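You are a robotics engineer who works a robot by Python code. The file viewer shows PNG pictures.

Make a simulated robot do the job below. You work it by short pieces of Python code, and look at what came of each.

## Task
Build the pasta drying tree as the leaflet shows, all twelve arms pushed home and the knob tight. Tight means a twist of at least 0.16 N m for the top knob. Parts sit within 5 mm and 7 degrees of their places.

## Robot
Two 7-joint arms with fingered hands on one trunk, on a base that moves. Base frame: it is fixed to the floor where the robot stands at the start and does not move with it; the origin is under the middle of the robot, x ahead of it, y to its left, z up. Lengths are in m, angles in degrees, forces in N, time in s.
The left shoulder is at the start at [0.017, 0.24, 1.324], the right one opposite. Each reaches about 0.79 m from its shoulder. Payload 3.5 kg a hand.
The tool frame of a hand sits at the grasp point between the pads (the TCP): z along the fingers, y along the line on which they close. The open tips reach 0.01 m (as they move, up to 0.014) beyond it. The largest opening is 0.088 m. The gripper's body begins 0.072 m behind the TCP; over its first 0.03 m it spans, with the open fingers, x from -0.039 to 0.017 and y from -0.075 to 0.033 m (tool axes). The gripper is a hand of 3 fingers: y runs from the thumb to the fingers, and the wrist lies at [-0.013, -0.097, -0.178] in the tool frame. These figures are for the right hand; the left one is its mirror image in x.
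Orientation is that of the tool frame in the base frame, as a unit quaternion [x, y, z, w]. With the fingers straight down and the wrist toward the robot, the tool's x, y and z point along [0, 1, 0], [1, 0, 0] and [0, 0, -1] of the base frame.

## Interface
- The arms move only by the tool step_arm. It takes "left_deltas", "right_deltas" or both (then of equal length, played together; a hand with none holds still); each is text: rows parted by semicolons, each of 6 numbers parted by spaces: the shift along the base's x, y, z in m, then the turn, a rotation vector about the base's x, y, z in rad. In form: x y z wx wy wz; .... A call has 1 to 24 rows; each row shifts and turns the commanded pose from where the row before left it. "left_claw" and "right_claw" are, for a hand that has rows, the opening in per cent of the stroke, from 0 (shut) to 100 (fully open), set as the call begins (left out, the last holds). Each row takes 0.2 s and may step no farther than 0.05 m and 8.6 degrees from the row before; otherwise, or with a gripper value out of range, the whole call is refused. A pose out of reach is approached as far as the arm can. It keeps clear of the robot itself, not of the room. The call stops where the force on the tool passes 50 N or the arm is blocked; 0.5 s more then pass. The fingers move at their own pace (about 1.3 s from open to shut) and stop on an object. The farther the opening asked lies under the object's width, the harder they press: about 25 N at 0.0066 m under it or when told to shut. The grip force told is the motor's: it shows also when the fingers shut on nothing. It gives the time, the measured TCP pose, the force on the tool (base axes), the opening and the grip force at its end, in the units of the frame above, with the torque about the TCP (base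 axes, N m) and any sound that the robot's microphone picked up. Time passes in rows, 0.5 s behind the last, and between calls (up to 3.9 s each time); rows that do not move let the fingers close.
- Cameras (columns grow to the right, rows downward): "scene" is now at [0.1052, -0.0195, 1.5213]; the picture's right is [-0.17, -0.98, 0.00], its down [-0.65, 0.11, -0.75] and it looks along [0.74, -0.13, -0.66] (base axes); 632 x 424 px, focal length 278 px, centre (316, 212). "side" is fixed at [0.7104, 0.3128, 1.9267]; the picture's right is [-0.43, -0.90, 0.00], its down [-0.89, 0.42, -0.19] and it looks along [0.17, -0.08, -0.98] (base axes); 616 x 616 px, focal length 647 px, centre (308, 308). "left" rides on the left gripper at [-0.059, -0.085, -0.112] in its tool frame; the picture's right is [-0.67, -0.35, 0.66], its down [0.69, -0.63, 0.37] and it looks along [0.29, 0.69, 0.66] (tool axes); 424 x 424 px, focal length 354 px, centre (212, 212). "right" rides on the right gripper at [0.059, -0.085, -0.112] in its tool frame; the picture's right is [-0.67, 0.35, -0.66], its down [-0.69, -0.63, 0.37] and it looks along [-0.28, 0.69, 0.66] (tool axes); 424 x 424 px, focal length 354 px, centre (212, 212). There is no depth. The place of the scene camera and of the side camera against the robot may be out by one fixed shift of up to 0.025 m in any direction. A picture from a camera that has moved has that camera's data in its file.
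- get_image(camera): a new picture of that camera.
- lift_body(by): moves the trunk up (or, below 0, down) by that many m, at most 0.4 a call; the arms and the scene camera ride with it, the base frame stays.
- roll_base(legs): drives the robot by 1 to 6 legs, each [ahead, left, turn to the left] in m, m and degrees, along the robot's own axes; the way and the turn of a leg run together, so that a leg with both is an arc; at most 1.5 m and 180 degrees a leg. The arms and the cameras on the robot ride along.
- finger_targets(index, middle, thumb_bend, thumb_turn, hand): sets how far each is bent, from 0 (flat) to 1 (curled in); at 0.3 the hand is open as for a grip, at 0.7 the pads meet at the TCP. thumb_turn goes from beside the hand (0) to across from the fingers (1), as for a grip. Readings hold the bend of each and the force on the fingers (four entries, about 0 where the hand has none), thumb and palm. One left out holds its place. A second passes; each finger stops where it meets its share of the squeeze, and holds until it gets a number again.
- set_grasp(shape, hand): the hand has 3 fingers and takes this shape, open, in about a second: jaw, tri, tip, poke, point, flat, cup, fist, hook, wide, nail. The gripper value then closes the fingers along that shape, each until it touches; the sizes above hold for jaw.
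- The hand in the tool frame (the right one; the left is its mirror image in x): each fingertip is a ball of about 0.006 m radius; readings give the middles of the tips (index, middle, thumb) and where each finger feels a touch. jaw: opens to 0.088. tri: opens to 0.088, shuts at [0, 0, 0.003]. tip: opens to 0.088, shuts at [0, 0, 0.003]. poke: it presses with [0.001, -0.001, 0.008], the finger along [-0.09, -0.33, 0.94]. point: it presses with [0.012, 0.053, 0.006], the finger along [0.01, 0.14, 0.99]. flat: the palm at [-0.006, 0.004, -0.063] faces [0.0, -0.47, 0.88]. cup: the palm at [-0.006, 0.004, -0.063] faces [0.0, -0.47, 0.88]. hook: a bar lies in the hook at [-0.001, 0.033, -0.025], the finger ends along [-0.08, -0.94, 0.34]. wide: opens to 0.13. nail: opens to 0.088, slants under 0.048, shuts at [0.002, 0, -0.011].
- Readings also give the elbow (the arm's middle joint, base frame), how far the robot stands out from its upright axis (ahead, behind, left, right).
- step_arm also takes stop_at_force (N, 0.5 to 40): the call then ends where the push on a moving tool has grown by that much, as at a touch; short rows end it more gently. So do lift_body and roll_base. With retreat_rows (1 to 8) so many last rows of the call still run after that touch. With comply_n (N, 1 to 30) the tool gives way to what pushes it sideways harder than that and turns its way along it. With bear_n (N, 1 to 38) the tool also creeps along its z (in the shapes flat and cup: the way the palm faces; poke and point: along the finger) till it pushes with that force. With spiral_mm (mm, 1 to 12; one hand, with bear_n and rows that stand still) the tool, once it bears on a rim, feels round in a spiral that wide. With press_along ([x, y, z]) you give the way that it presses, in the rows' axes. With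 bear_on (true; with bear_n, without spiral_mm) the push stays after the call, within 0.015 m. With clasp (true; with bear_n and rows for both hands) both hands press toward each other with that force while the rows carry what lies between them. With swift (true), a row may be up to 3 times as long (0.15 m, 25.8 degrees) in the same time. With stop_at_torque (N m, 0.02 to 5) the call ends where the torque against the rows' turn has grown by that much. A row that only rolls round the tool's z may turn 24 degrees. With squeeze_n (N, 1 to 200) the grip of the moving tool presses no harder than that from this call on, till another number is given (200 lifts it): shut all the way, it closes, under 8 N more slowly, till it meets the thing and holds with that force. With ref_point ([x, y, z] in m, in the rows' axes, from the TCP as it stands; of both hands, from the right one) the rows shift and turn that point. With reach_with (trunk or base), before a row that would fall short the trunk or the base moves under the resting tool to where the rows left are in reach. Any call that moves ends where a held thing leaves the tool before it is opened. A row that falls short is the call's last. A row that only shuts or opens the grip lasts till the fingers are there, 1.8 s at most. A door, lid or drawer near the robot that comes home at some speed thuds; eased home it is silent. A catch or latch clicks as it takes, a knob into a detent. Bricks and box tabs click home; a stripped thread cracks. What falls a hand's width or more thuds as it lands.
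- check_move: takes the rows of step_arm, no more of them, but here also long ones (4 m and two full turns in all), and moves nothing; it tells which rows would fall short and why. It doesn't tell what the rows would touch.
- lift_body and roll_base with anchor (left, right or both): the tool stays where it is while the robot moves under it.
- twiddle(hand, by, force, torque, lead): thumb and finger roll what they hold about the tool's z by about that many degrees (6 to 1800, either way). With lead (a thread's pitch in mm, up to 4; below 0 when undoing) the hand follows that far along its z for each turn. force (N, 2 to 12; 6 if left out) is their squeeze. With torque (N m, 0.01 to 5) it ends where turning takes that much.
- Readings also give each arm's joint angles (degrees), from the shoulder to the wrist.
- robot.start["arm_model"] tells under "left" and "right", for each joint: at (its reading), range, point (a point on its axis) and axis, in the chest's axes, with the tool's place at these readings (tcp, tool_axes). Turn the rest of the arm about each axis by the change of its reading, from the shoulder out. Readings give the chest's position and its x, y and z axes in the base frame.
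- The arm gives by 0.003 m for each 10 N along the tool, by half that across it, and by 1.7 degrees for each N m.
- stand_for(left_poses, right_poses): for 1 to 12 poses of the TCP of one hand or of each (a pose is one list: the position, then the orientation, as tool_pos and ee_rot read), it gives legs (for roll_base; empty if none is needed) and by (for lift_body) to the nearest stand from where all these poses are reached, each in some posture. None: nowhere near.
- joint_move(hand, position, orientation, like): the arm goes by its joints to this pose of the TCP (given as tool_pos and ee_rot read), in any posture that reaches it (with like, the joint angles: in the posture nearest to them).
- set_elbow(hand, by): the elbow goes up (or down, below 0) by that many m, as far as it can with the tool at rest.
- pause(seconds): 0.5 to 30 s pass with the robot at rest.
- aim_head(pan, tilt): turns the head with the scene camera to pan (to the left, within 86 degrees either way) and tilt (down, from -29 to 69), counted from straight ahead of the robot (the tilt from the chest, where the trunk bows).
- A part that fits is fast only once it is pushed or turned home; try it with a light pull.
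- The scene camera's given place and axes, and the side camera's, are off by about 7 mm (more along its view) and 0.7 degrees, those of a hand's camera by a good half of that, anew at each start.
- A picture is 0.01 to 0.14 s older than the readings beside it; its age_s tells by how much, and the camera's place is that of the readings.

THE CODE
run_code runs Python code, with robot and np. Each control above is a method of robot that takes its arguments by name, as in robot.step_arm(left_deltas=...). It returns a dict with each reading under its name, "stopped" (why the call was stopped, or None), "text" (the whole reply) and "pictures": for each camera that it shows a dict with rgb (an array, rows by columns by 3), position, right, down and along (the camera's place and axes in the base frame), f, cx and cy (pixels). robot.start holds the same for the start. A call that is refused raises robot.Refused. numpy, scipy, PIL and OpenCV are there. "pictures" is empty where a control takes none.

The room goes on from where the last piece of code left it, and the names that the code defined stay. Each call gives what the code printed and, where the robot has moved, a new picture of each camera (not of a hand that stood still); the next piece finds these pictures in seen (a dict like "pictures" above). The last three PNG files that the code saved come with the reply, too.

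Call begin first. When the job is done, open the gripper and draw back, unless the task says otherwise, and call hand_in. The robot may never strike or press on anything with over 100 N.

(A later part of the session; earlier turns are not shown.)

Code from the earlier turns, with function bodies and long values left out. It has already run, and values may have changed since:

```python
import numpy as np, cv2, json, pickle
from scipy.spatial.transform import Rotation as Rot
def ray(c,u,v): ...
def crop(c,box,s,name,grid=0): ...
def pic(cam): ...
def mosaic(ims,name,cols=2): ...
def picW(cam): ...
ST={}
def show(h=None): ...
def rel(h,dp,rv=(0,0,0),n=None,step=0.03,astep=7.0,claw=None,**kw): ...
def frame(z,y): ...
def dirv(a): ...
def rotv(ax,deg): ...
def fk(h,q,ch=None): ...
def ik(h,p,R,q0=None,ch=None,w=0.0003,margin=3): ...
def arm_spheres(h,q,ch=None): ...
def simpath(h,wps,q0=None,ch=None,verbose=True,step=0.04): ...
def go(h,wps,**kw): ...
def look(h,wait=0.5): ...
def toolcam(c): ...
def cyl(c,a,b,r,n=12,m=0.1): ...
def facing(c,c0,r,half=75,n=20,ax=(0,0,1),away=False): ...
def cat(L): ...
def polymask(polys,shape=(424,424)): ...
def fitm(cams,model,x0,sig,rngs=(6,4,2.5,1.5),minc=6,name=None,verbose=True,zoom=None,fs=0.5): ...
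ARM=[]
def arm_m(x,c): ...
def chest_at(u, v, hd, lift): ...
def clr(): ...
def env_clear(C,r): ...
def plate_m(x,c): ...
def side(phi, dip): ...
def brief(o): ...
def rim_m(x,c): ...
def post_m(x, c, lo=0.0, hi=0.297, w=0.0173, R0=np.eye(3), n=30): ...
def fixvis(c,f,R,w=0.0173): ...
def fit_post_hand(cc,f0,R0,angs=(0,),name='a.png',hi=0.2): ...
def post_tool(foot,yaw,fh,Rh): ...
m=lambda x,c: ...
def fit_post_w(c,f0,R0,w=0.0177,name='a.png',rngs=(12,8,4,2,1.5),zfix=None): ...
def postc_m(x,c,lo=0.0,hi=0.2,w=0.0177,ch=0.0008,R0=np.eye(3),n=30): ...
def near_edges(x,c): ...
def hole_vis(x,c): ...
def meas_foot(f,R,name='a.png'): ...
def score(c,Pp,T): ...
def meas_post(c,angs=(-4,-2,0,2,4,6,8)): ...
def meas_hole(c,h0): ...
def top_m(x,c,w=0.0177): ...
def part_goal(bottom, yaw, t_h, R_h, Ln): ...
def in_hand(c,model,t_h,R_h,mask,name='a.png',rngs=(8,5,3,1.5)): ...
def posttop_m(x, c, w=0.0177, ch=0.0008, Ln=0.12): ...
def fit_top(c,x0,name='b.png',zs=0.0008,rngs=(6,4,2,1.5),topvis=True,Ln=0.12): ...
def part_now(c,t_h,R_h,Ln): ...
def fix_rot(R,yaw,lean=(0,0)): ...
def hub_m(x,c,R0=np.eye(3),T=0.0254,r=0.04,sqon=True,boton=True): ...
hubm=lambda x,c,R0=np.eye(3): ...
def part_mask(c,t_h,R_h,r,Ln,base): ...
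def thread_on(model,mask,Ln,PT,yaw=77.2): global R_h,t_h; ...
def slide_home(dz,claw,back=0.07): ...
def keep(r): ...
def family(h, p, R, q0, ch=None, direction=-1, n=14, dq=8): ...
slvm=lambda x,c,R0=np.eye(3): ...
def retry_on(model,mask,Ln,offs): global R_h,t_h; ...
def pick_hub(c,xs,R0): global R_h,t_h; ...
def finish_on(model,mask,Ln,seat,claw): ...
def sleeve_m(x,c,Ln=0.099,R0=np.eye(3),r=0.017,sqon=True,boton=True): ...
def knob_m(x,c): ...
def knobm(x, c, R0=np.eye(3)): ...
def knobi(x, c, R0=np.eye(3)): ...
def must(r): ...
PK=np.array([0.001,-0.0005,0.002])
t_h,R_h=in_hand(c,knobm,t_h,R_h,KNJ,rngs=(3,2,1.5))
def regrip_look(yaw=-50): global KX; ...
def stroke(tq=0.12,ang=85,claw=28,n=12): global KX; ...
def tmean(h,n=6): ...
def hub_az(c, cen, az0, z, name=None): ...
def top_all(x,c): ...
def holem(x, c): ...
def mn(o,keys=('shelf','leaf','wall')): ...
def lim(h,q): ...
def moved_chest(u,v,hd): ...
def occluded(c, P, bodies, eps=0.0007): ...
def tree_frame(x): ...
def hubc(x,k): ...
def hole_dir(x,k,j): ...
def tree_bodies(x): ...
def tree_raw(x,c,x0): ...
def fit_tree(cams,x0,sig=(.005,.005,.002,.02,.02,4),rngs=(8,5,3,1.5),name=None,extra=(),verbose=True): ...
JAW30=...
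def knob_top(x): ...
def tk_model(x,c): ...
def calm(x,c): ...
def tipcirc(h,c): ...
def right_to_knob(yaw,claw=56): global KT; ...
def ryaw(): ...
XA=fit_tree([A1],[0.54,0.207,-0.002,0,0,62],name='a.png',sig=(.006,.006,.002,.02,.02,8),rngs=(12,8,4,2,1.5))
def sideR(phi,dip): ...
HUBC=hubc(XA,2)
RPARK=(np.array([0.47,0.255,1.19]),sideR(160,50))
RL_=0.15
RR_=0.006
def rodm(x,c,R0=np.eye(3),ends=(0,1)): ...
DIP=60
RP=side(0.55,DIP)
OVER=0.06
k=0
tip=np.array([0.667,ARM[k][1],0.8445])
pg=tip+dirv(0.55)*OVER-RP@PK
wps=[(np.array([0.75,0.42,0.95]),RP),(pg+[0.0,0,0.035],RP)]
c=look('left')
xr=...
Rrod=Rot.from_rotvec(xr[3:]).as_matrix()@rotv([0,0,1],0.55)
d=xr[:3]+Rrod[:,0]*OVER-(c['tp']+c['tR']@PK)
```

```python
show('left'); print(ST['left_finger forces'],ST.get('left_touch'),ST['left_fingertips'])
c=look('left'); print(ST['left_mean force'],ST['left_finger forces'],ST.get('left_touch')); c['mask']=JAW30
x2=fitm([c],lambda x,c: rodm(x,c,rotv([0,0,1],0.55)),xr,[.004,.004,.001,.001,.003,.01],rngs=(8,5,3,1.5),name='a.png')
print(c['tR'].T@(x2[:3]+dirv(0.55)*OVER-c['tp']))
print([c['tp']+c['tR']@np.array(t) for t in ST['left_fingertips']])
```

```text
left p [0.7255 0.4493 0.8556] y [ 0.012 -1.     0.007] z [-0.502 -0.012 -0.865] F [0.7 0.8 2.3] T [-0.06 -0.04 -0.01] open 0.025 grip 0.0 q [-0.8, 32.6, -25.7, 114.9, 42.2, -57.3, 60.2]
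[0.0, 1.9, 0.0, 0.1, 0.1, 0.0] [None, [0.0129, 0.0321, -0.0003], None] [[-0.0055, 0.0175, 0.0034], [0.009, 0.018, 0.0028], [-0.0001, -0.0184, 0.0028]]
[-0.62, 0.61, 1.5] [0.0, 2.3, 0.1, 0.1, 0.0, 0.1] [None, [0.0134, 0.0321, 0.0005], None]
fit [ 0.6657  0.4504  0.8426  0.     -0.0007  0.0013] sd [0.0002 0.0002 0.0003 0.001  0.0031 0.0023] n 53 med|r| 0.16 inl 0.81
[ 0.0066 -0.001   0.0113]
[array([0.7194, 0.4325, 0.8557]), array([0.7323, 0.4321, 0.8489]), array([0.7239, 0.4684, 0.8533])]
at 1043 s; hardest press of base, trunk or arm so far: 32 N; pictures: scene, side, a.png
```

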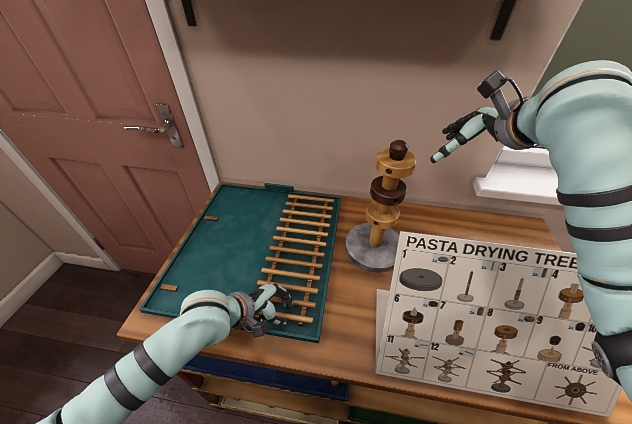

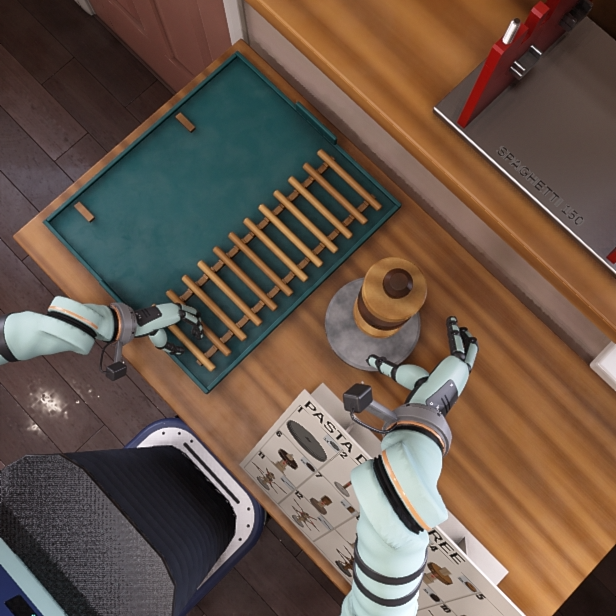

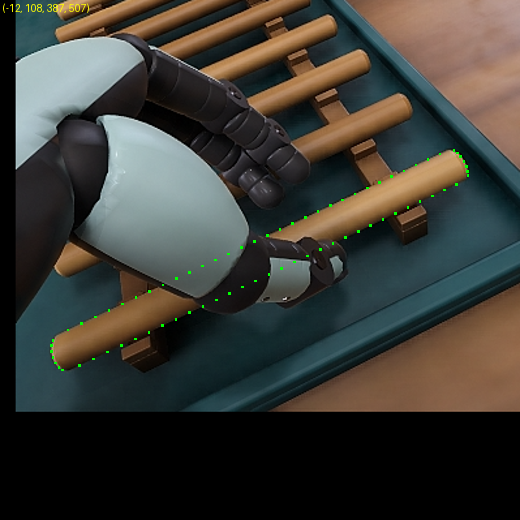

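```python
def rodR(phi,dip,beta): return rotv(dirv(phi),-beta)@side(phi,dip)
JAW22=polymask([[(0,145),(85,128),(175,172),(230,230),(228,255),(205,275),(185,270),(188,283),(240,282),(256,292),(256,322),(212,346),(150,352),(45,300),(0,365)]])
must(rel('left',[0,0,0.012],n=2))
RP=rodR(0.55,62,20)
pg=x2[:3]+dirv(0.55)*OVER-RP@PK
up=np.array([0,0.25,1.0])
must(go('left',[(pg+up*0.024,RP)],claw=23)); clr()
c=look('left'); c['mask']=JAW22
xr=fitm([c],lambda x,c: rodm(x,c,rotv([0,0,1],0.55)),x2,[.004,.004,.001,.001,.003,.01],rngs=(8,5,3,1.5),name='a.png')
Rrod=Rot.from_rotvec(xr[3:]).as_matrix()@rotv([0,0,1],0.55)
d=xr[:3]+Rrod[:,0]*OVER-(c['tp']+c['tR']@PK); print(d)
must(rel('left',d+up*0.018,n=2)); r=rel('left',-up*0.018,n=8,stop_at_force=2); show('left'); print(ST['left_finger forces'],ST.get('left_touch'))
c=look('left',0)
```

```text
left {'counter': 0.023, 'wall': 0.435, 'shelf': 0.51, 'leaf': 0.194, 'tray': 0.004, 'post': 0.204} elbow [0.95 0.86 0.99]
right {'counter': 0.231, 'wall': 0.232, 'shelf': 0.136, 'leaf': 0.106, 'tray': 0.361, 'post': 0.06} elbow [0.26 0.55 1.11]
fit [ 0.6666  0.4513  0.8424  0.     -0.0009  0.0019] sd [0.0002 0.0004 0.0003 0.001  0.0027 0.0034] n 52 med|r| 0.15 inl 0.87
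[ 0.0002 -0.0072 -0.0213]
left p [0.7269 0.4509 0.8463] y [ 0.002 -0.943  0.333] z [-0.46  -0.297 -0.837] F [ 1.1 -0.7 -1.3] T [-0.03 -0.01 -0.02] open 0.0207 grip 0.0 q [-10.0, 27.8, -25.7, 112.6, 17.9, -31.1, 47.7]
[0.0, 0.0, 0.0, 0.0, 0.0, 0.0] None
at 1048 s; hardest press of base, trunk or arm so far: 32 N; pictures: scene, left, side, a.png
```

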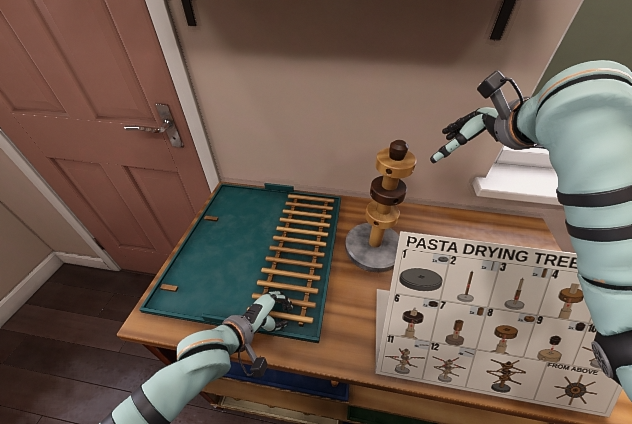

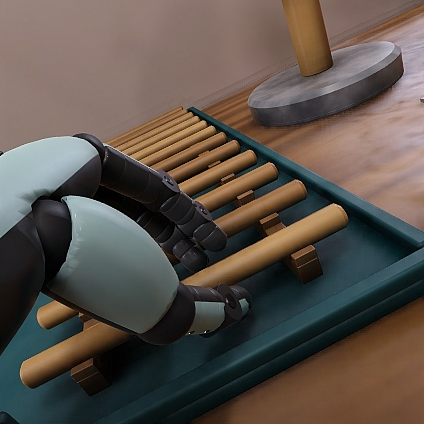

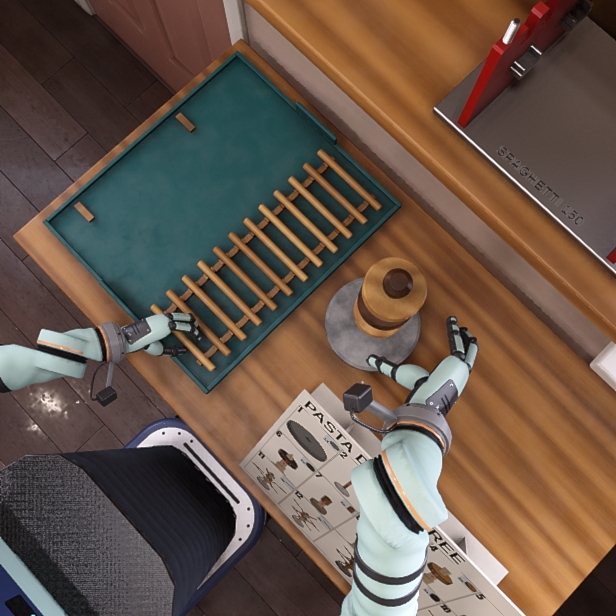

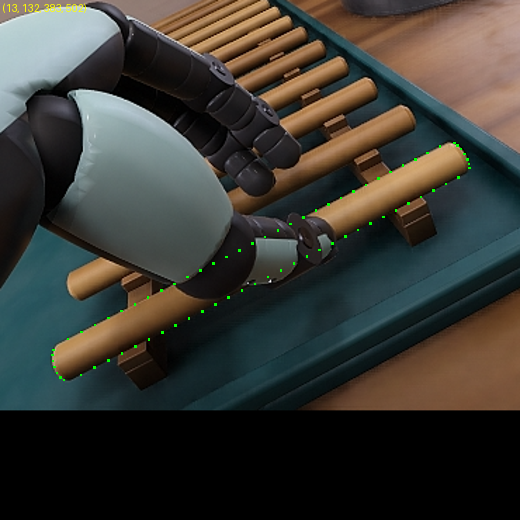

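```python
c['mask']=JAW22
xr=fitm([c],lambda x,c: rodm(x,c,rotv([0,0,1],0.55)),xr,[.002,.002,.001,.001,.003,.01],rngs=(5,3,1.5))
print('rod in tool',c['tR'].T@(xr[:3]+Rrod[:,0]*OVER-c['tp']))
must(rel('left',[0,0,0],n=3,claw=13)); print(ST['left_opening'],ST['left_finger forces'])
must(rel('left',[0,0,0],n=3,claw=5)); print(ST['left_opening'],ST['left_finger forces'],ST['left_fingertips'],ST.get('left_touch')); show('left')
c=look('left',0)
RODM=polymask([[(0,145),(85,128),(175,178),(215,220),(240,255),(243,300),(205,316),(195,315),(165,335),(130,332),(45,296),(0,365)]])
t_h=c['tR'].T@(xr[:3]-c['tp']); R_h=c['tR'].T@Rrod; print(t_h)
must(rel('left',[0,0,0.004],n=2))
def rod_in_hand(c,t_h,R_h,name=None,rngs=(5,3,2,1.5),verbose=True,ends=(0,1),mask=None):
    tc=toolcam(c); tc['mask']=RODM if mask is None else mask
    x=fitm([tc],lambda x,c: rodm(x,c,R_h,ends),np.r_[t_h,0,0,0],[.004,.004,.004,.05,.05,.05],rngs=rngs,name=name,verbose=False)
    t=x[:3]; R=Rot.from_rotvec(x[3:]).as_matrix()@R_h; a=R[:,0]
    if verbose: print('tip',t,'axis',a,'at pads',t+a*((PK-t)@a),'over %.4f'%((PK-t)@a),'open',ST['left_opening'],ST['left_finger forces'])
    return t,R
for i in range(3):
    c=look('left',1.5); t_h,R_h=rod_in_hand(c,t_h,R_h,'a.png'); print(c['tR']@R_h[:,0],ST.get('left_touch'))
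```

```text
fit [ 0.6666  0.4507  0.8425  0.     -0.0018  0.0014] sd [0.0002 0.0004 0.0003 0.001  0.0029 0.0041] n 51 med|r| 0.18 inl 0.86
rod in tool [ 0.001  -0.001   0.0031]
0.0129 [1.9, 0.2, 0.0, 0.1, 2.0, 0.1]
0.0057 [0.0, 0.0, 0.0, 0.0, 0.1, 0.0] [[-0.0059, 0.0074, 0.0017], [0.0092, 0.0052, 0.0004], [-0.0001, -0.0007, -0.0007]] None
left p [0.7269 0.4507 0.8462] y [ 0.002 -0.943  0.333] z [-0.46  -0.297 -0.837] F [ 0.1  0.2 -0.8] T [-0.03 -0.01 -0.01] open 0.0057 grip 10.5 q [-9.9, 27.8, -25.7, 112.6, 17.9, -31.1, 47.7]
[-0.0523 -0.0007  0.0308]
tip [-0.0539  0.0008  0.0296] axis [ 0.8978  0.0072 -0.4403] at pads [0.0012 0.0013 0.0025] over 0.0615 open 0.0049 [0.1, 0.1, 0.0, 0.1, 0.0, 0.1]
[ 0.9997 -0.013  -0.0204] None
tip [-0.0539  0.0053  0.0379] axis [ 0.8822 -0.0109 -0.4707] at pads [0.0038 0.0045 0.0072] over 0.0654 open 0.0064 [0.0, 0.1, 0.1, 0.0, 0.1, 0.0]
[0.9999 0.0155 0.0059] None
tip [-0.0548  0.0017  0.0309] axis [ 0.8971  0.0039 -0.4418] at pads [0.0016 0.0019 0.0032] over 0.0628 open 0.0057 [0.1, 0.0, 0.0, 0.0, 0.0, 0.1]
[ 0.9998 -0.0093 -0.0199] None
at 1056 s; hardest press of base, trunk or arm so far: 32 N; pictures: scene, left, side, a.png
```

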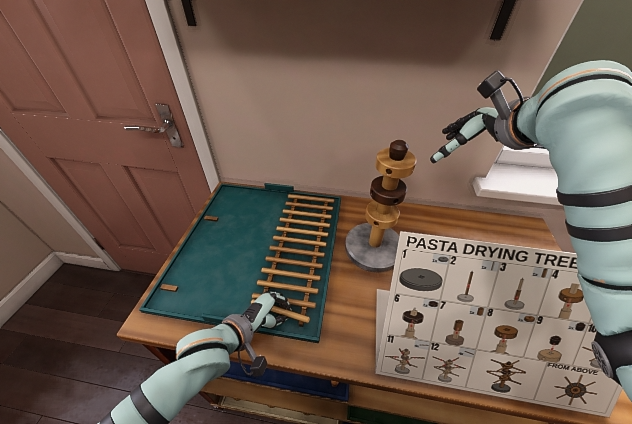

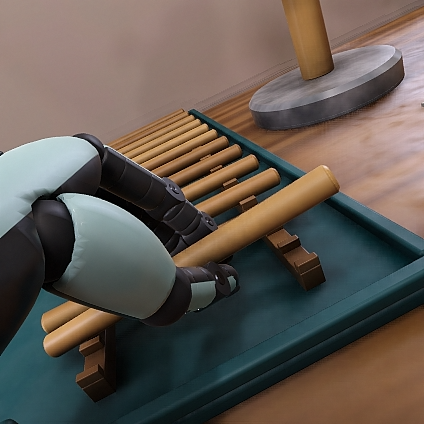

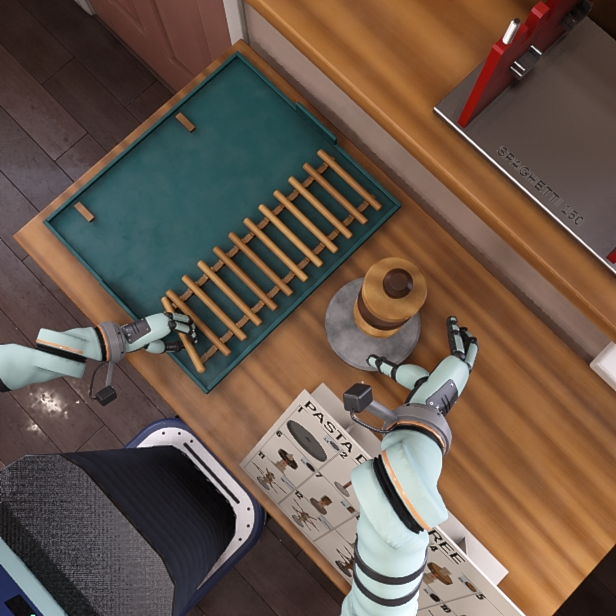

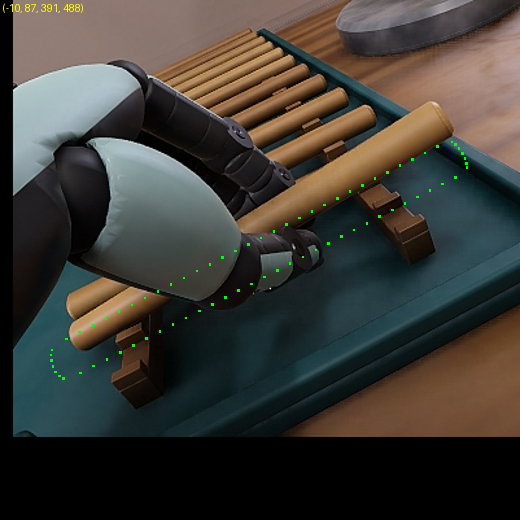

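```python
S=picW('side'); sc=picW('scene')
crop(S,(140,270,240,390),8,'b.png',grid=20)
crop(c,(20,140,360,400),3,'c.png',grid=20)
# rough ends from the hand picture, with known length and thickness
tc=toolcam(c); tc['mask']=polymask([[(0,145),(85,128),(175,178),(218,222),(175,252),(178,268),(225,262),(243,275),(240,295),(205,312),(165,330),(130,320),(45,292),(0,365)]])
def ptat(c,uv,dist): 
    p,d=ray(c,*uv); return p+d*dist
best=[]
for d1 in (0.14,0.15,0.16,0.17):
    p1=ptat(tc,(332,178),d1); p,dd=ray(tc,50,347); bq=dd@(p1-p); disc=bq*bq-((p1-p)@(p1-p)-0.15**2)
    for sg in (-1,1):
        if disc<0: continue
        p2=p+dd*(bq+sg*np.sqrt(disc)); a=(p2-p1)/0.15
        if bq+sg*np.sqrt(disc)<0.08: continue
        R0_=frame(np.cross(a,[0,1,0]),np.cross(np.cross(a,[0,1,0]),a))
        x=fitm([tc],lambda x,c: rodm(x,c,R0_),np.r_[p1,0,0,0],[.01,.01,.01,.1,.1,.1],rngs=(6,4,2,1.5),name='a.png')
        R_=Rot.from_rotvec(x[3:]).as_matrix()@R0_; print('   world',c['tp']+c['tR']@x[:3],c['tp']+c['tR']@(x[:3]+R_[:,0]*0.15),'tool mid',x[:3]+R_[:,0]*0.06)
```

```text
fit [-0.0612 -0.0039  0.0022  0.0001 -0.004  -0.0023] sd [0.0001 0.0009 0.0011 0.0974 0.0161 0.0191] n 53 med|r| 0.14 inl 0.89
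   world [0.6713 0.4635 0.8738] [0.8134 0.4297 0.8395] tool mid [-0.0027  0.0043 -0.0086]
fit [-0.0612 -0.0038  0.0023  0.0131 -0.0611  0.0405] sd [0.0001 0.0009 0.0012 0.1008 0.0147 0.0228] n 53 med|r| 0.15 inl 0.87
   world [0.6713 0.4634 0.8737] [0.8134 0.4297 0.8395] tool mid [-0.0027  0.0044 -0.0085]
fit [-0.0612 -0.004   0.0021  0.0175 -0.127   0.0923] sd [0.0001 0.0009 0.0011 0.1045 0.013  0.0269] n 53 med|r| 0.15 inl 0.85
   world [0.6714 0.4636 0.8738] [0.8134 0.4297 0.8395] tool mid [-0.0027  0.0043 -0.0086]
fit [-0.0612 -0.004   0.0021  0.0162 -0.1992  0.1522] sd [0.0001 0.0009 0.0011 0.104  0.0108 0.0305] n 53 med|r| 0.15 inl 0.85
   world [0.6714 0.4636 0.8738] [0.8134 0.4297 0.8395] tool mid [-0.0027  0.0043 -0.0086]
at 1056 s; hardest press of base, trunk or arm so far: 32 N; pictures: b.png, c.png, a.png
```

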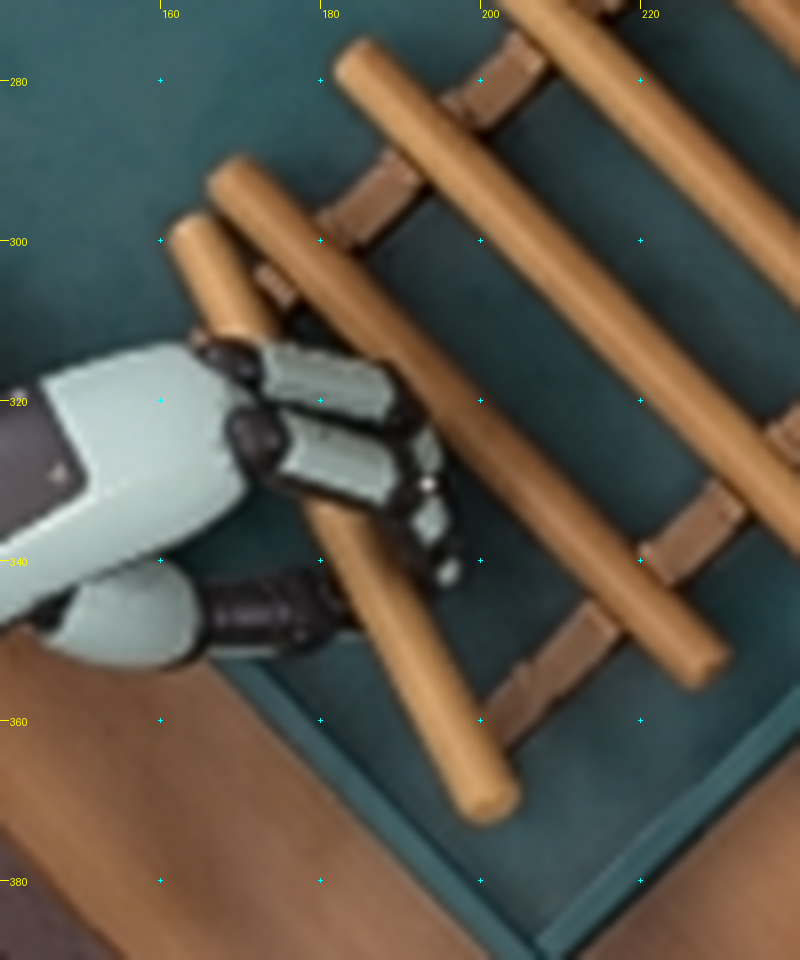

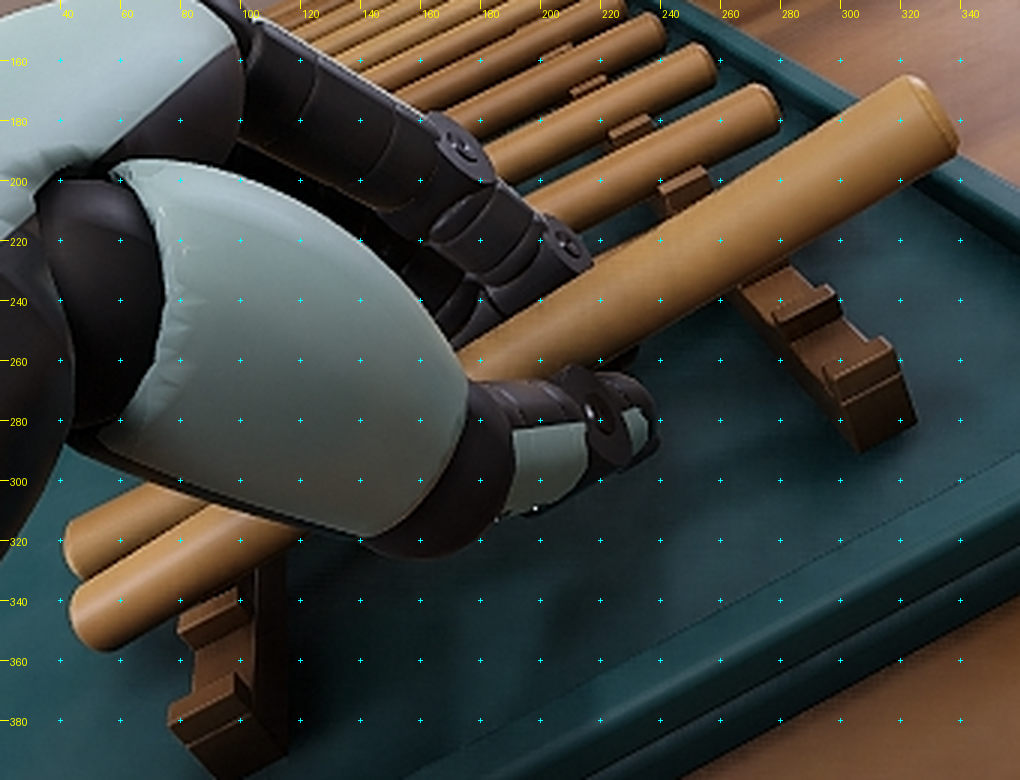

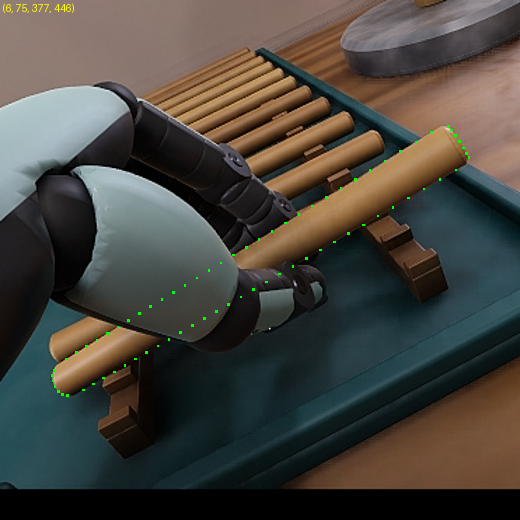

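```python
print(ST['left_bend'],ST['left_fingertips'])
ims=[]
for b in (0.3,0.45,0.55,0.62,0.7,0.8,0.9,1.0):
    r=keep(robot.finger_targets(index=b,middle=b,thumb_bend=0.3,hand='right')); print(b,ST['right_bend'],ST['right_fingertips'],ST['right_finger forces'])
    if b in(0.55,0.7,0.8,1.0): ims.append(pic('right'))
r=keep(robot.finger_targets(index=0.3,middle=0.3,hand='right'))
for b in (0.45,0.55,0.62,0.7,0.8,0.9,1.0):
    r=keep(robot.finger_targets(thumb_bend=b,hand='right')); print(b,ST['right_bend'],ST['right_fingertips'][2],ST['right_finger forces'])
    if b in(0.7,1.0): ims.append(pic('right'))
r=keep(robot.set_grasp(shape='jaw',hand='right'))
mosaic(ims,'a.png',3)
```

```text
[0.71, 0.7, 0.74, 1.0] [[-0.0052, 0.0059, 0.002], [0.009, 0.0057, 0.0023], [0.0003, -0.0049, 0.0019]]
0.3 [0.3, 0.3, 0.33, 0.97] [[0.005, 0.0486, 0.0019], [-0.0093, 0.0501, 0.0045], [-0.0003, -0.0501, 0.0006]] [0.1, 0.0, 0.1, 0.0, 0.1, 0.0]
0.45 [0.44, 0.44, 0.33, 0.97] [[0.0056, 0.0341, 0.004], [-0.0087, 0.0338, 0.0041], [-0.0003, -0.0501, 0.0006]] [0.0, 0.1, 0.0, 0.0, 0.0, 0.1]
0.55 [0.54, 0.54, 0.33, 0.97] [[0.0053, 0.0228, 0.0031], [-0.009, 0.0234, 0.0034], [-0.0003, -0.0501, 0.0006]] [0.0, 0.1, 0.0, 0.0, 0.0, 0.1]
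0.62 [0.62, 0.61, 0.34, 0.97] [[0.0058, 0.0154, 0.0038], [-0.009, 0.0142, 0.0043], [-0.0003, -0.0501, 0.0006]] [0.0, 0.0, 0.0, 0.0, 0.0, 0.0]
0.7 [0.7, 0.69, 0.34, 0.97] [[0.0051, 0.0064, 0.0033], [-0.0092, 0.0059, 0.0046], [-0.0003, -0.0501, 0.0006]] [0.0, 0.0, 0.0, 0.0, 0.0, 0.0]
0.8 [0.8, 0.8, 0.34, 0.98] [[0.0032, -0.0088, -0.0108], [-0.0087, -0.0077, -0.0134], [-0.0003, -0.0501, 0.0006]] [0.1, 0.0, 0.1, 0.0, 0.0, 0.1]
0.9 [0.89, 0.9, 0.33, 0.99] [[0.0037, -0.0135, -0.0316], [-0.0078, -0.0121, -0.0328], [-0.0003, -0.0501, 0.0006]] [0.1, 0.0, 0.0, 0.0, 0.0, 0.1]
1.0 [0.99, 1.0, 0.33, 0.99] [[0.0033, -0.0068, -0.0464], [-0.0074, -0.0056, -0.0476], [-0.0003, -0.0501, 0.0006]] [0.1, 0.0, 0.1, 0.1, 0.0, 0.0]
0.45 [0.64, 0.35, 0.47, 0.98] [0.0033, -0.0353, 0.0021] [0.0, 0.0, 0.0, 0.1, 0.0, 0.0]
0.55 [0.4, 0.3, 0.51, 0.98] [0.0045, -0.0239, 0.0029] [0.0, 0.1, 0.0, 0.1, 0.2, 0.1]
0.62 [0.3, 0.3, 0.49, 0.98] [0.0036, -0.0161, 0.0027] [0.1, 0.0, 0.1, 0.0, 0.1, 0.0]
0.7 [0.3, 0.3, 0.72, 0.98] [0.0049, -0.0069, 0.0016] [0.0, 0.0, 0.0, 0.0, 0.0, 0.0]
0.8 [0.3, 0.3, 0.82, 0.99] [0.0071, 0.0077, -0.0041] [0.0, 0.1, 0.1, 0.0, 0.0, 0.0]
0.9 [0.3, 0.3, 1.0, 0.8] [0.0065, 0.0211, -0.0152] [0.0, 0.1, 0.0, 0.0, 0.1, 0.0]
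1.0 [0.3, 0.3, 1.0, 0.8] [0.0065, 0.0218, -0.013] [0.0, 0.0, 0.0, 0.0, 0.0, 0.0]
at 1075 s; hardest press of base, trunk or arm so far: 32 N; pictures: scene, right, side, a.png
```

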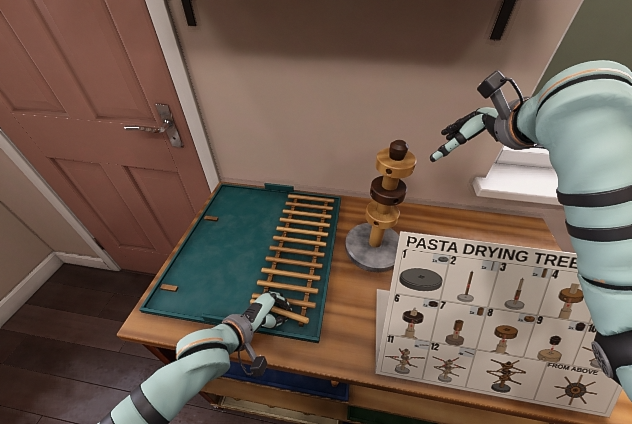

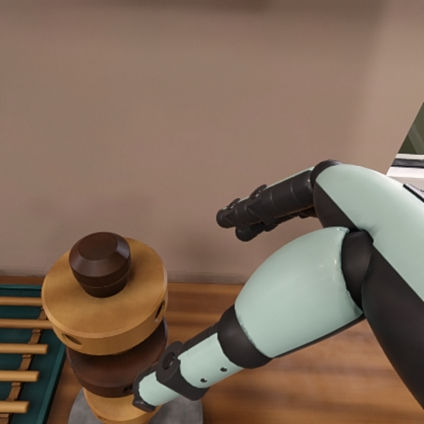

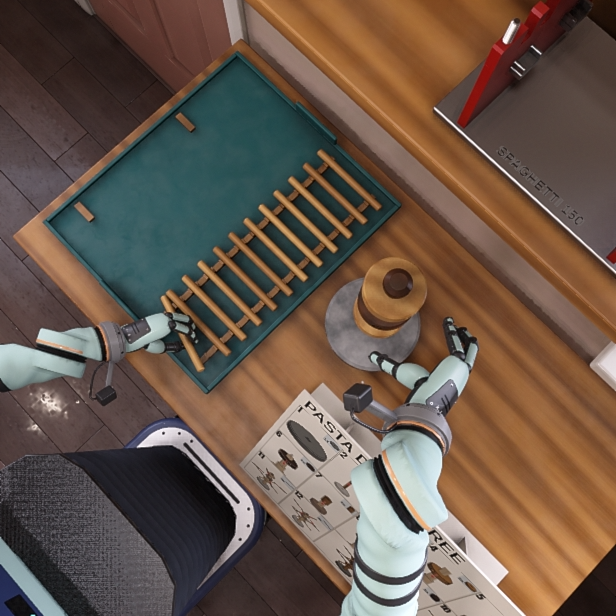

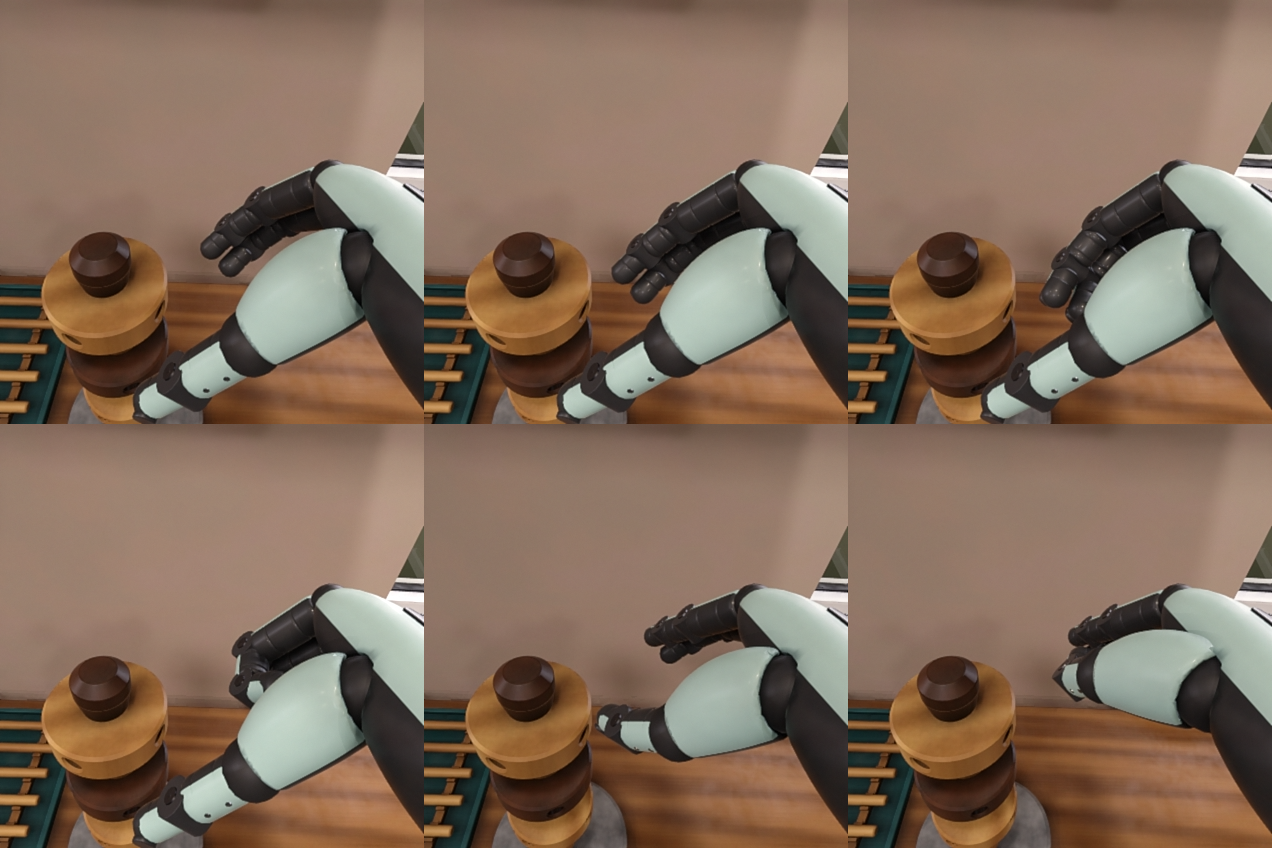

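```python
must(rel('left',[0,-0.0055,0],n=4,stop_at_force=2))
for cl in (9,13,17,21):
    r=rel('left',[0,0,0],n=3,claw=cl); print(cl,ST['left_opening'],ST['left_finger forces'])
c=look('left'); c['mask']=JAW22
R0_=rotv([0,0,1],-10)
xr=fitm([c],lambda x,c: rodm(x,c,R0_),[0.670,0.455,0.8425,0,0,0],[.006,.006,.004,.001,.05,.05],rngs=(12,8,5,3,1.5),name='a.png')
Rrod=Rot.from_rotvec(xr[3:]).as_matrix()@R0_; print(xr[:3],xr[:3]+Rrod[:,0]*0.15)
```

```text
9 0.0086 [0.0, 0.1, 0.0, 0.0, 0.1, 0.0]
13 0.0121 [0.1, 0.2, 0.0, 0.0, 0.1, 0.0]
17 0.0152 [0.0, 0.0, 0.0, 0.0, 0.1, 0.0]
21 0.0189 [0.0, 0.0, 0.0, 0.0, 0.1, 0.0]
fit [ 0.6693  0.4531  0.8423 -0.     -0.003   0.0239] sd [0.0005 0.0012 0.001  0.001  0.009  0.0116] n 50 med|r| 0.18 inl 0.88
[0.6693 0.4531 0.8423] [0.8176 0.4306 0.8428]
at 1080 s; hardest press of base, trunk or arm so far: 32 N; pictures: scene, right, left, side, a.png
```

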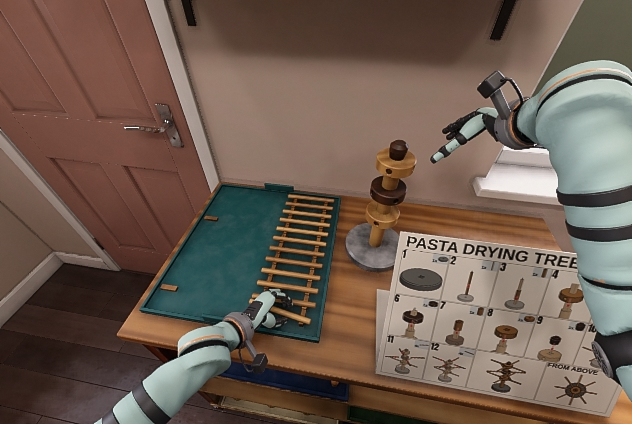

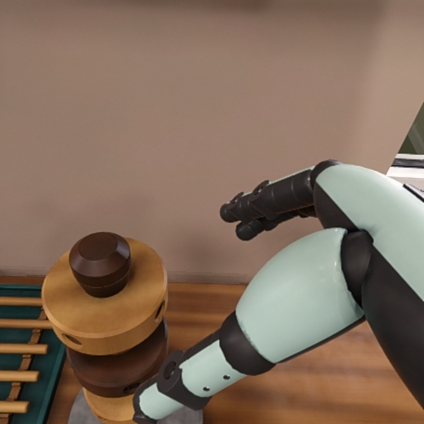

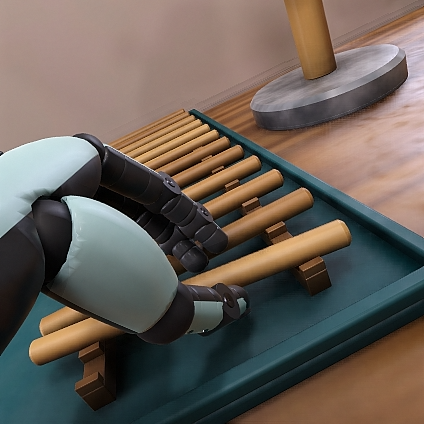

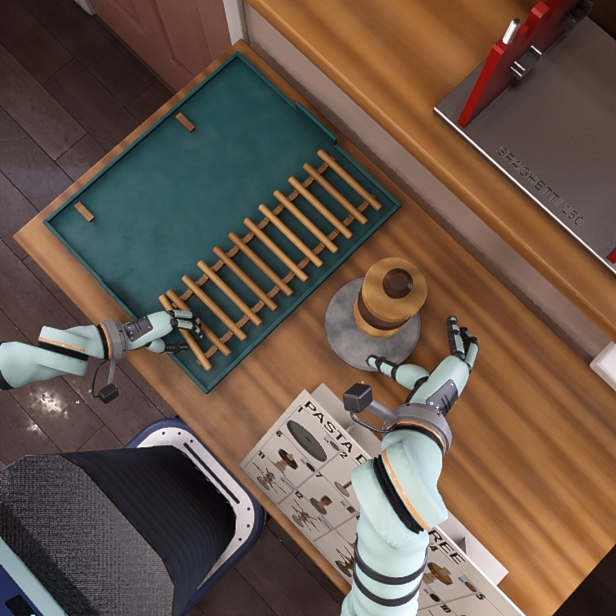

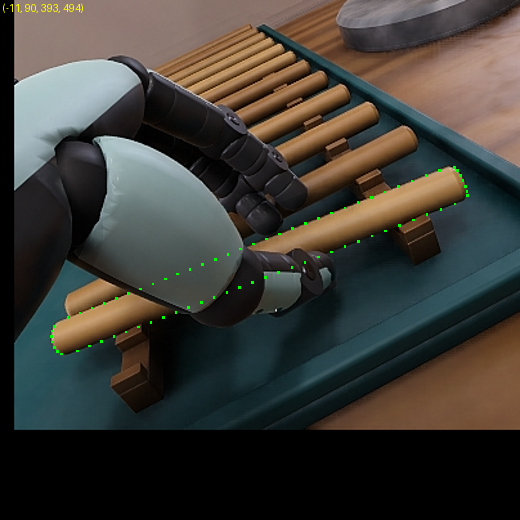

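```python
az=np.degrees(np.arctan2(Rrod[1,0],Rrod[0,0])); print(az)
PR=np.array([0.0015,-0.0005,0.0035]); PK=PR
RP=rodR(az,88,24); gp=xr[:3]+Rrod[:,0]*0.062
must(rel('left',[0,0.003,0.014],n=3,stop_at_force=2))
up=-RP[:,2]; up=up/up[2]
must(go('left',[(gp-RP@PR+up*0.02,RP)],claw=23)); clr()
c=look('left'); c['mask']=JAW22; R0_=Rrod
xr=fitm([c],lambda x,c: rodm(x,c,R0_),np.r_[xr[:3],0,0,0],[.004,.004,.001,.001,.003,.01],rngs=(8,5,3,1.5))
Rrod=Rot.from_rotvec(xr[3:]).as_matrix()@R0_; gp=xr[:3]+Rrod[:,0]*0.062
d=gp-(c['tp']+c['tR']@PR); print(d)
must(rel('left',d+up*0.016,n=2)); must(rel('left',-up*0.016,n=8,stop_at_force=2)); show('left')
c=look('left',0); c['mask']=JAW22; R0_=Rrod
xr=fitm([c],lambda x,c: rodm(x,c,R0_),np.r_[xr[:3],0,0,0],[.002,.002,.001,.001,.003,.01],rngs=(5,3,1.5),name='a.png')
Rrod=Rot.from_rotvec(xr[3:]).as_matrix()@R0_
t_h=c['tR'].T@(xr[:3]-c['tp']); R_h=c['tR'].T@Rrod
print('rod in tool',t_h+R_h[:,0]*0.062,R_h[:,0],ST['left_fingertips'])
```

```text
-8.63226539424224
left {'counter': 0.022, 'wall': 0.433, 'shelf': 0.502, 'leaf': 0.182, 'tray': -0.002, 'post': 0.199} elbow [0.9  0.87 0.98]
right {'counter': 0.232, 'wall': 0.231, 'shelf': 0.135, 'leaf': 0.106, 'tray': 0.363, 'post': 0.062} elbow [0.26 0.55 1.11]
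fit [ 0.67    0.4539  0.8434 -0.     -0.0011  0.0023] sd [0.0001 0.0006 0.0004 0.001  0.003  0.0044] n 54 med|r| 0.10 inl 0.89
[-0.0005 -0.0089 -0.0205]
left p [0.7295 0.4451 0.8453] y [-0.134 -0.902  0.411] z [-0.102 -0.4   -0.911] F [-0.3  0.   0.6] T [-0.01 -0.01  0.01] open 0.0207 grip 0.0 q [-11.8, 18.0, -26.4, 115.2, -3.9, -43.1, 42.4]
fit [0.6696 0.4529 0.8424 0.     0.0017 0.0015] sd [0.0001 0.0007 0.0004 0.001  0.0029 0.0052] n 50 med|r| 0.11 inl 0.84
rod in tool [0.0015 0.0001 0.0032] [ 0.999   0.0014 -0.044 ] [[-0.0049, 0.0163, 0.0031], [0.0095, 0.016, 0.0032], [0.0004, -0.0157, 0.0021]]
at 1086 s; hardest press of base, trunk or arm so far: 32 N; pictures: scene, left, side, a.png
```

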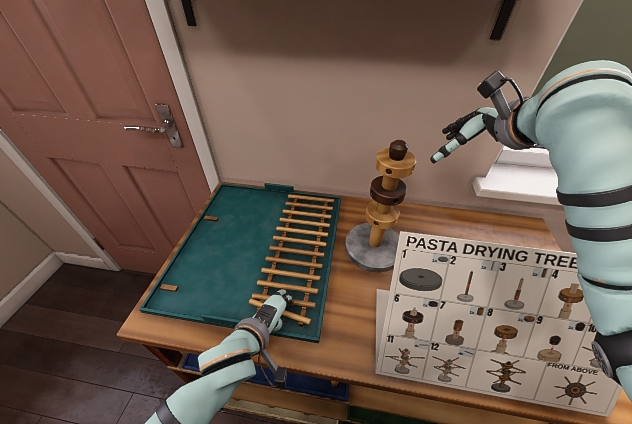

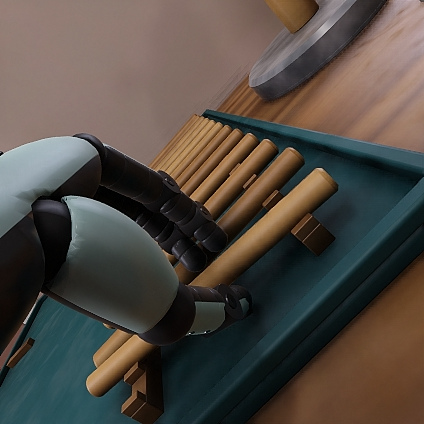

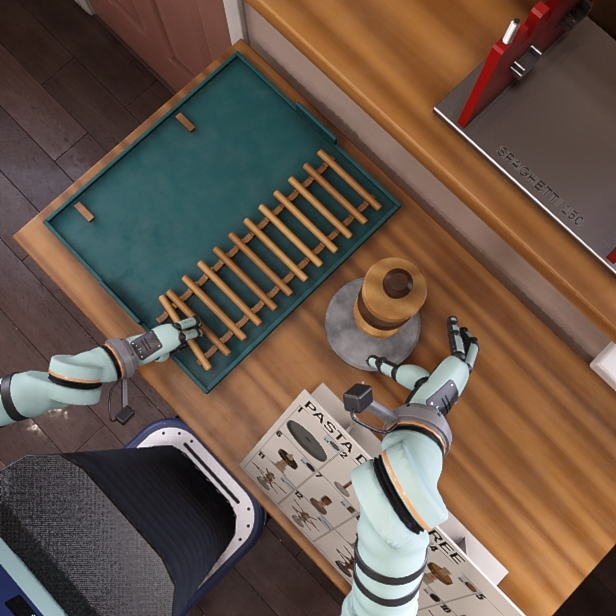

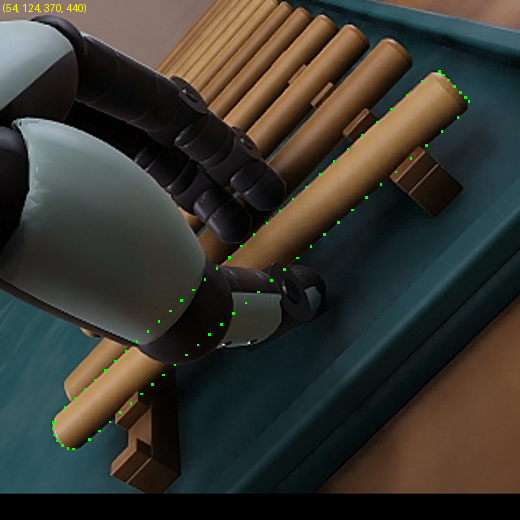

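```python
must(rel('left',[0,0,0],n=4,claw=10)); print(ST['left_opening'],ST['left_grasp_force'],ST['left_finger forces'],ST['left_fingertips'],ST.get('left_touch'))
c=look('left',0); t_h,R_h=rod_in_hand(c,t_h,R_h,'a.png')
if ST['left_finger forces'][4]>2:
    must(rel('left',[0,0,0.005],n=2))
    for i in range(3):
        c=look('left',1.5); t_h,R_h=rod_in_hand(c,t_h,R_h,'a.png'); print(ST['left_fingertips'],ST.get('left_touch'))
```

```text
0.0084 1.3 [0.1, 0.0, 0.0, 0.1, 0.1, 0.1] [[-0.0052, 0.0069, 0.0029], [0.0085, 0.0085, 0.0019], [-0.0001, -0.0077, 0.0004]] None
tip [-0.0573  0.0055  0.0055] axis [ 0.9993 -0.0311 -0.0183] at pads [0.0016 0.0036 0.0044] over 0.0590 open 0.0084 [0.1, 0.0, 0.0, 0.1, 0.1, 0.1]
at 1087 s; hardest press of base, trunk or arm so far: 32 N; pictures: scene, left, side, a.png
```

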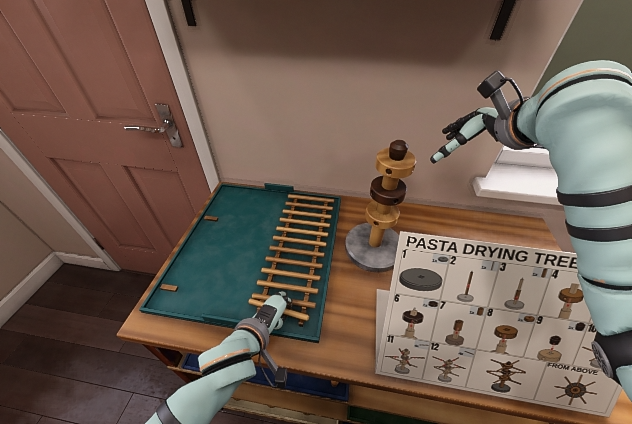

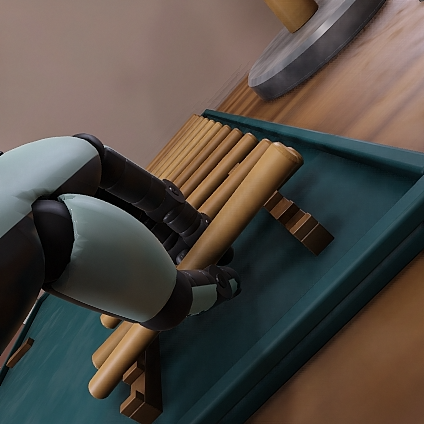

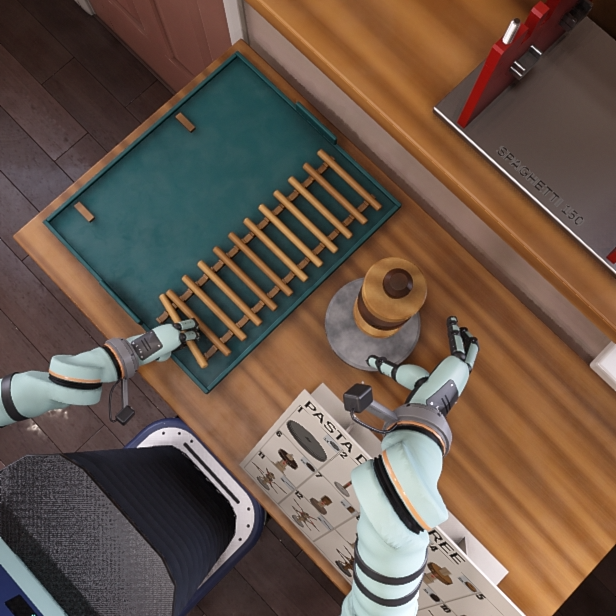

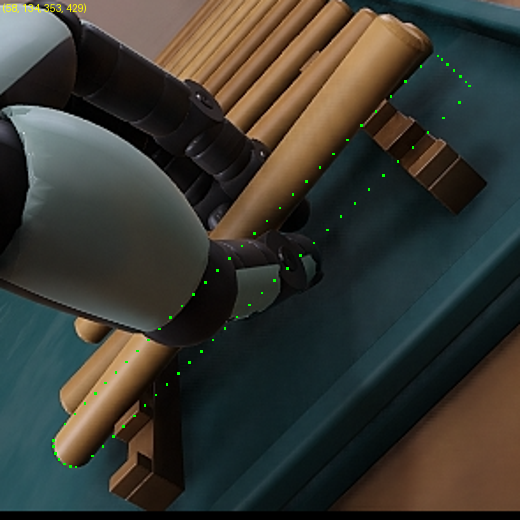

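```python
CPOP=c
for cl in (14,18,23):
    r=rel('left',[0,0,0],n=3,claw=cl); print(cl,ST['left_opening'],ST['left_finger forces'])
c=look('left'); c['mask']=JAW22; R0_=Rrod
xr=fitm([c],lambda x,c: rodm(x,c,R0_),np.r_[xr[:3],0,0,0],[.004,.004,.002,.001,.02,.03],rngs=(8,5,3,1.5))
Rrod=Rot.from_rotvec(xr[3:]).as_matrix()@R0_; print(xr[:3],xr[:3]+Rrod[:,0]*0.15)
im=np.clip((c['rgb']/255.)**0.55*255,0,255).astype(np.uint8)
crop(im,(130,150,270,350),6,'a.png',grid=10)
```

```text
14 0.0094 [0.1, 0.1, 0.0, 0.1, 0.0, 0.1]
18 0.0139 [0.0, 0.0, 0.1, 0.0, 0.1, 0.1]
23 0.0184 [0.0, 1.0, 0.0, 0.0, 0.0, 0.0]
fit [ 0.6718  0.4529  0.8428  0.      0.0023 -0.0106] sd [0.0002 0.0011 0.0006 0.001  0.0043 0.0078] n 49 med|r| 0.13 inl 0.92
[0.6718 0.4529 0.8428] [0.82   0.4294 0.8428]
at 1091 s; hardest press of base, trunk or arm so far: 32 N; pictures: scene, left, side, a.png
```

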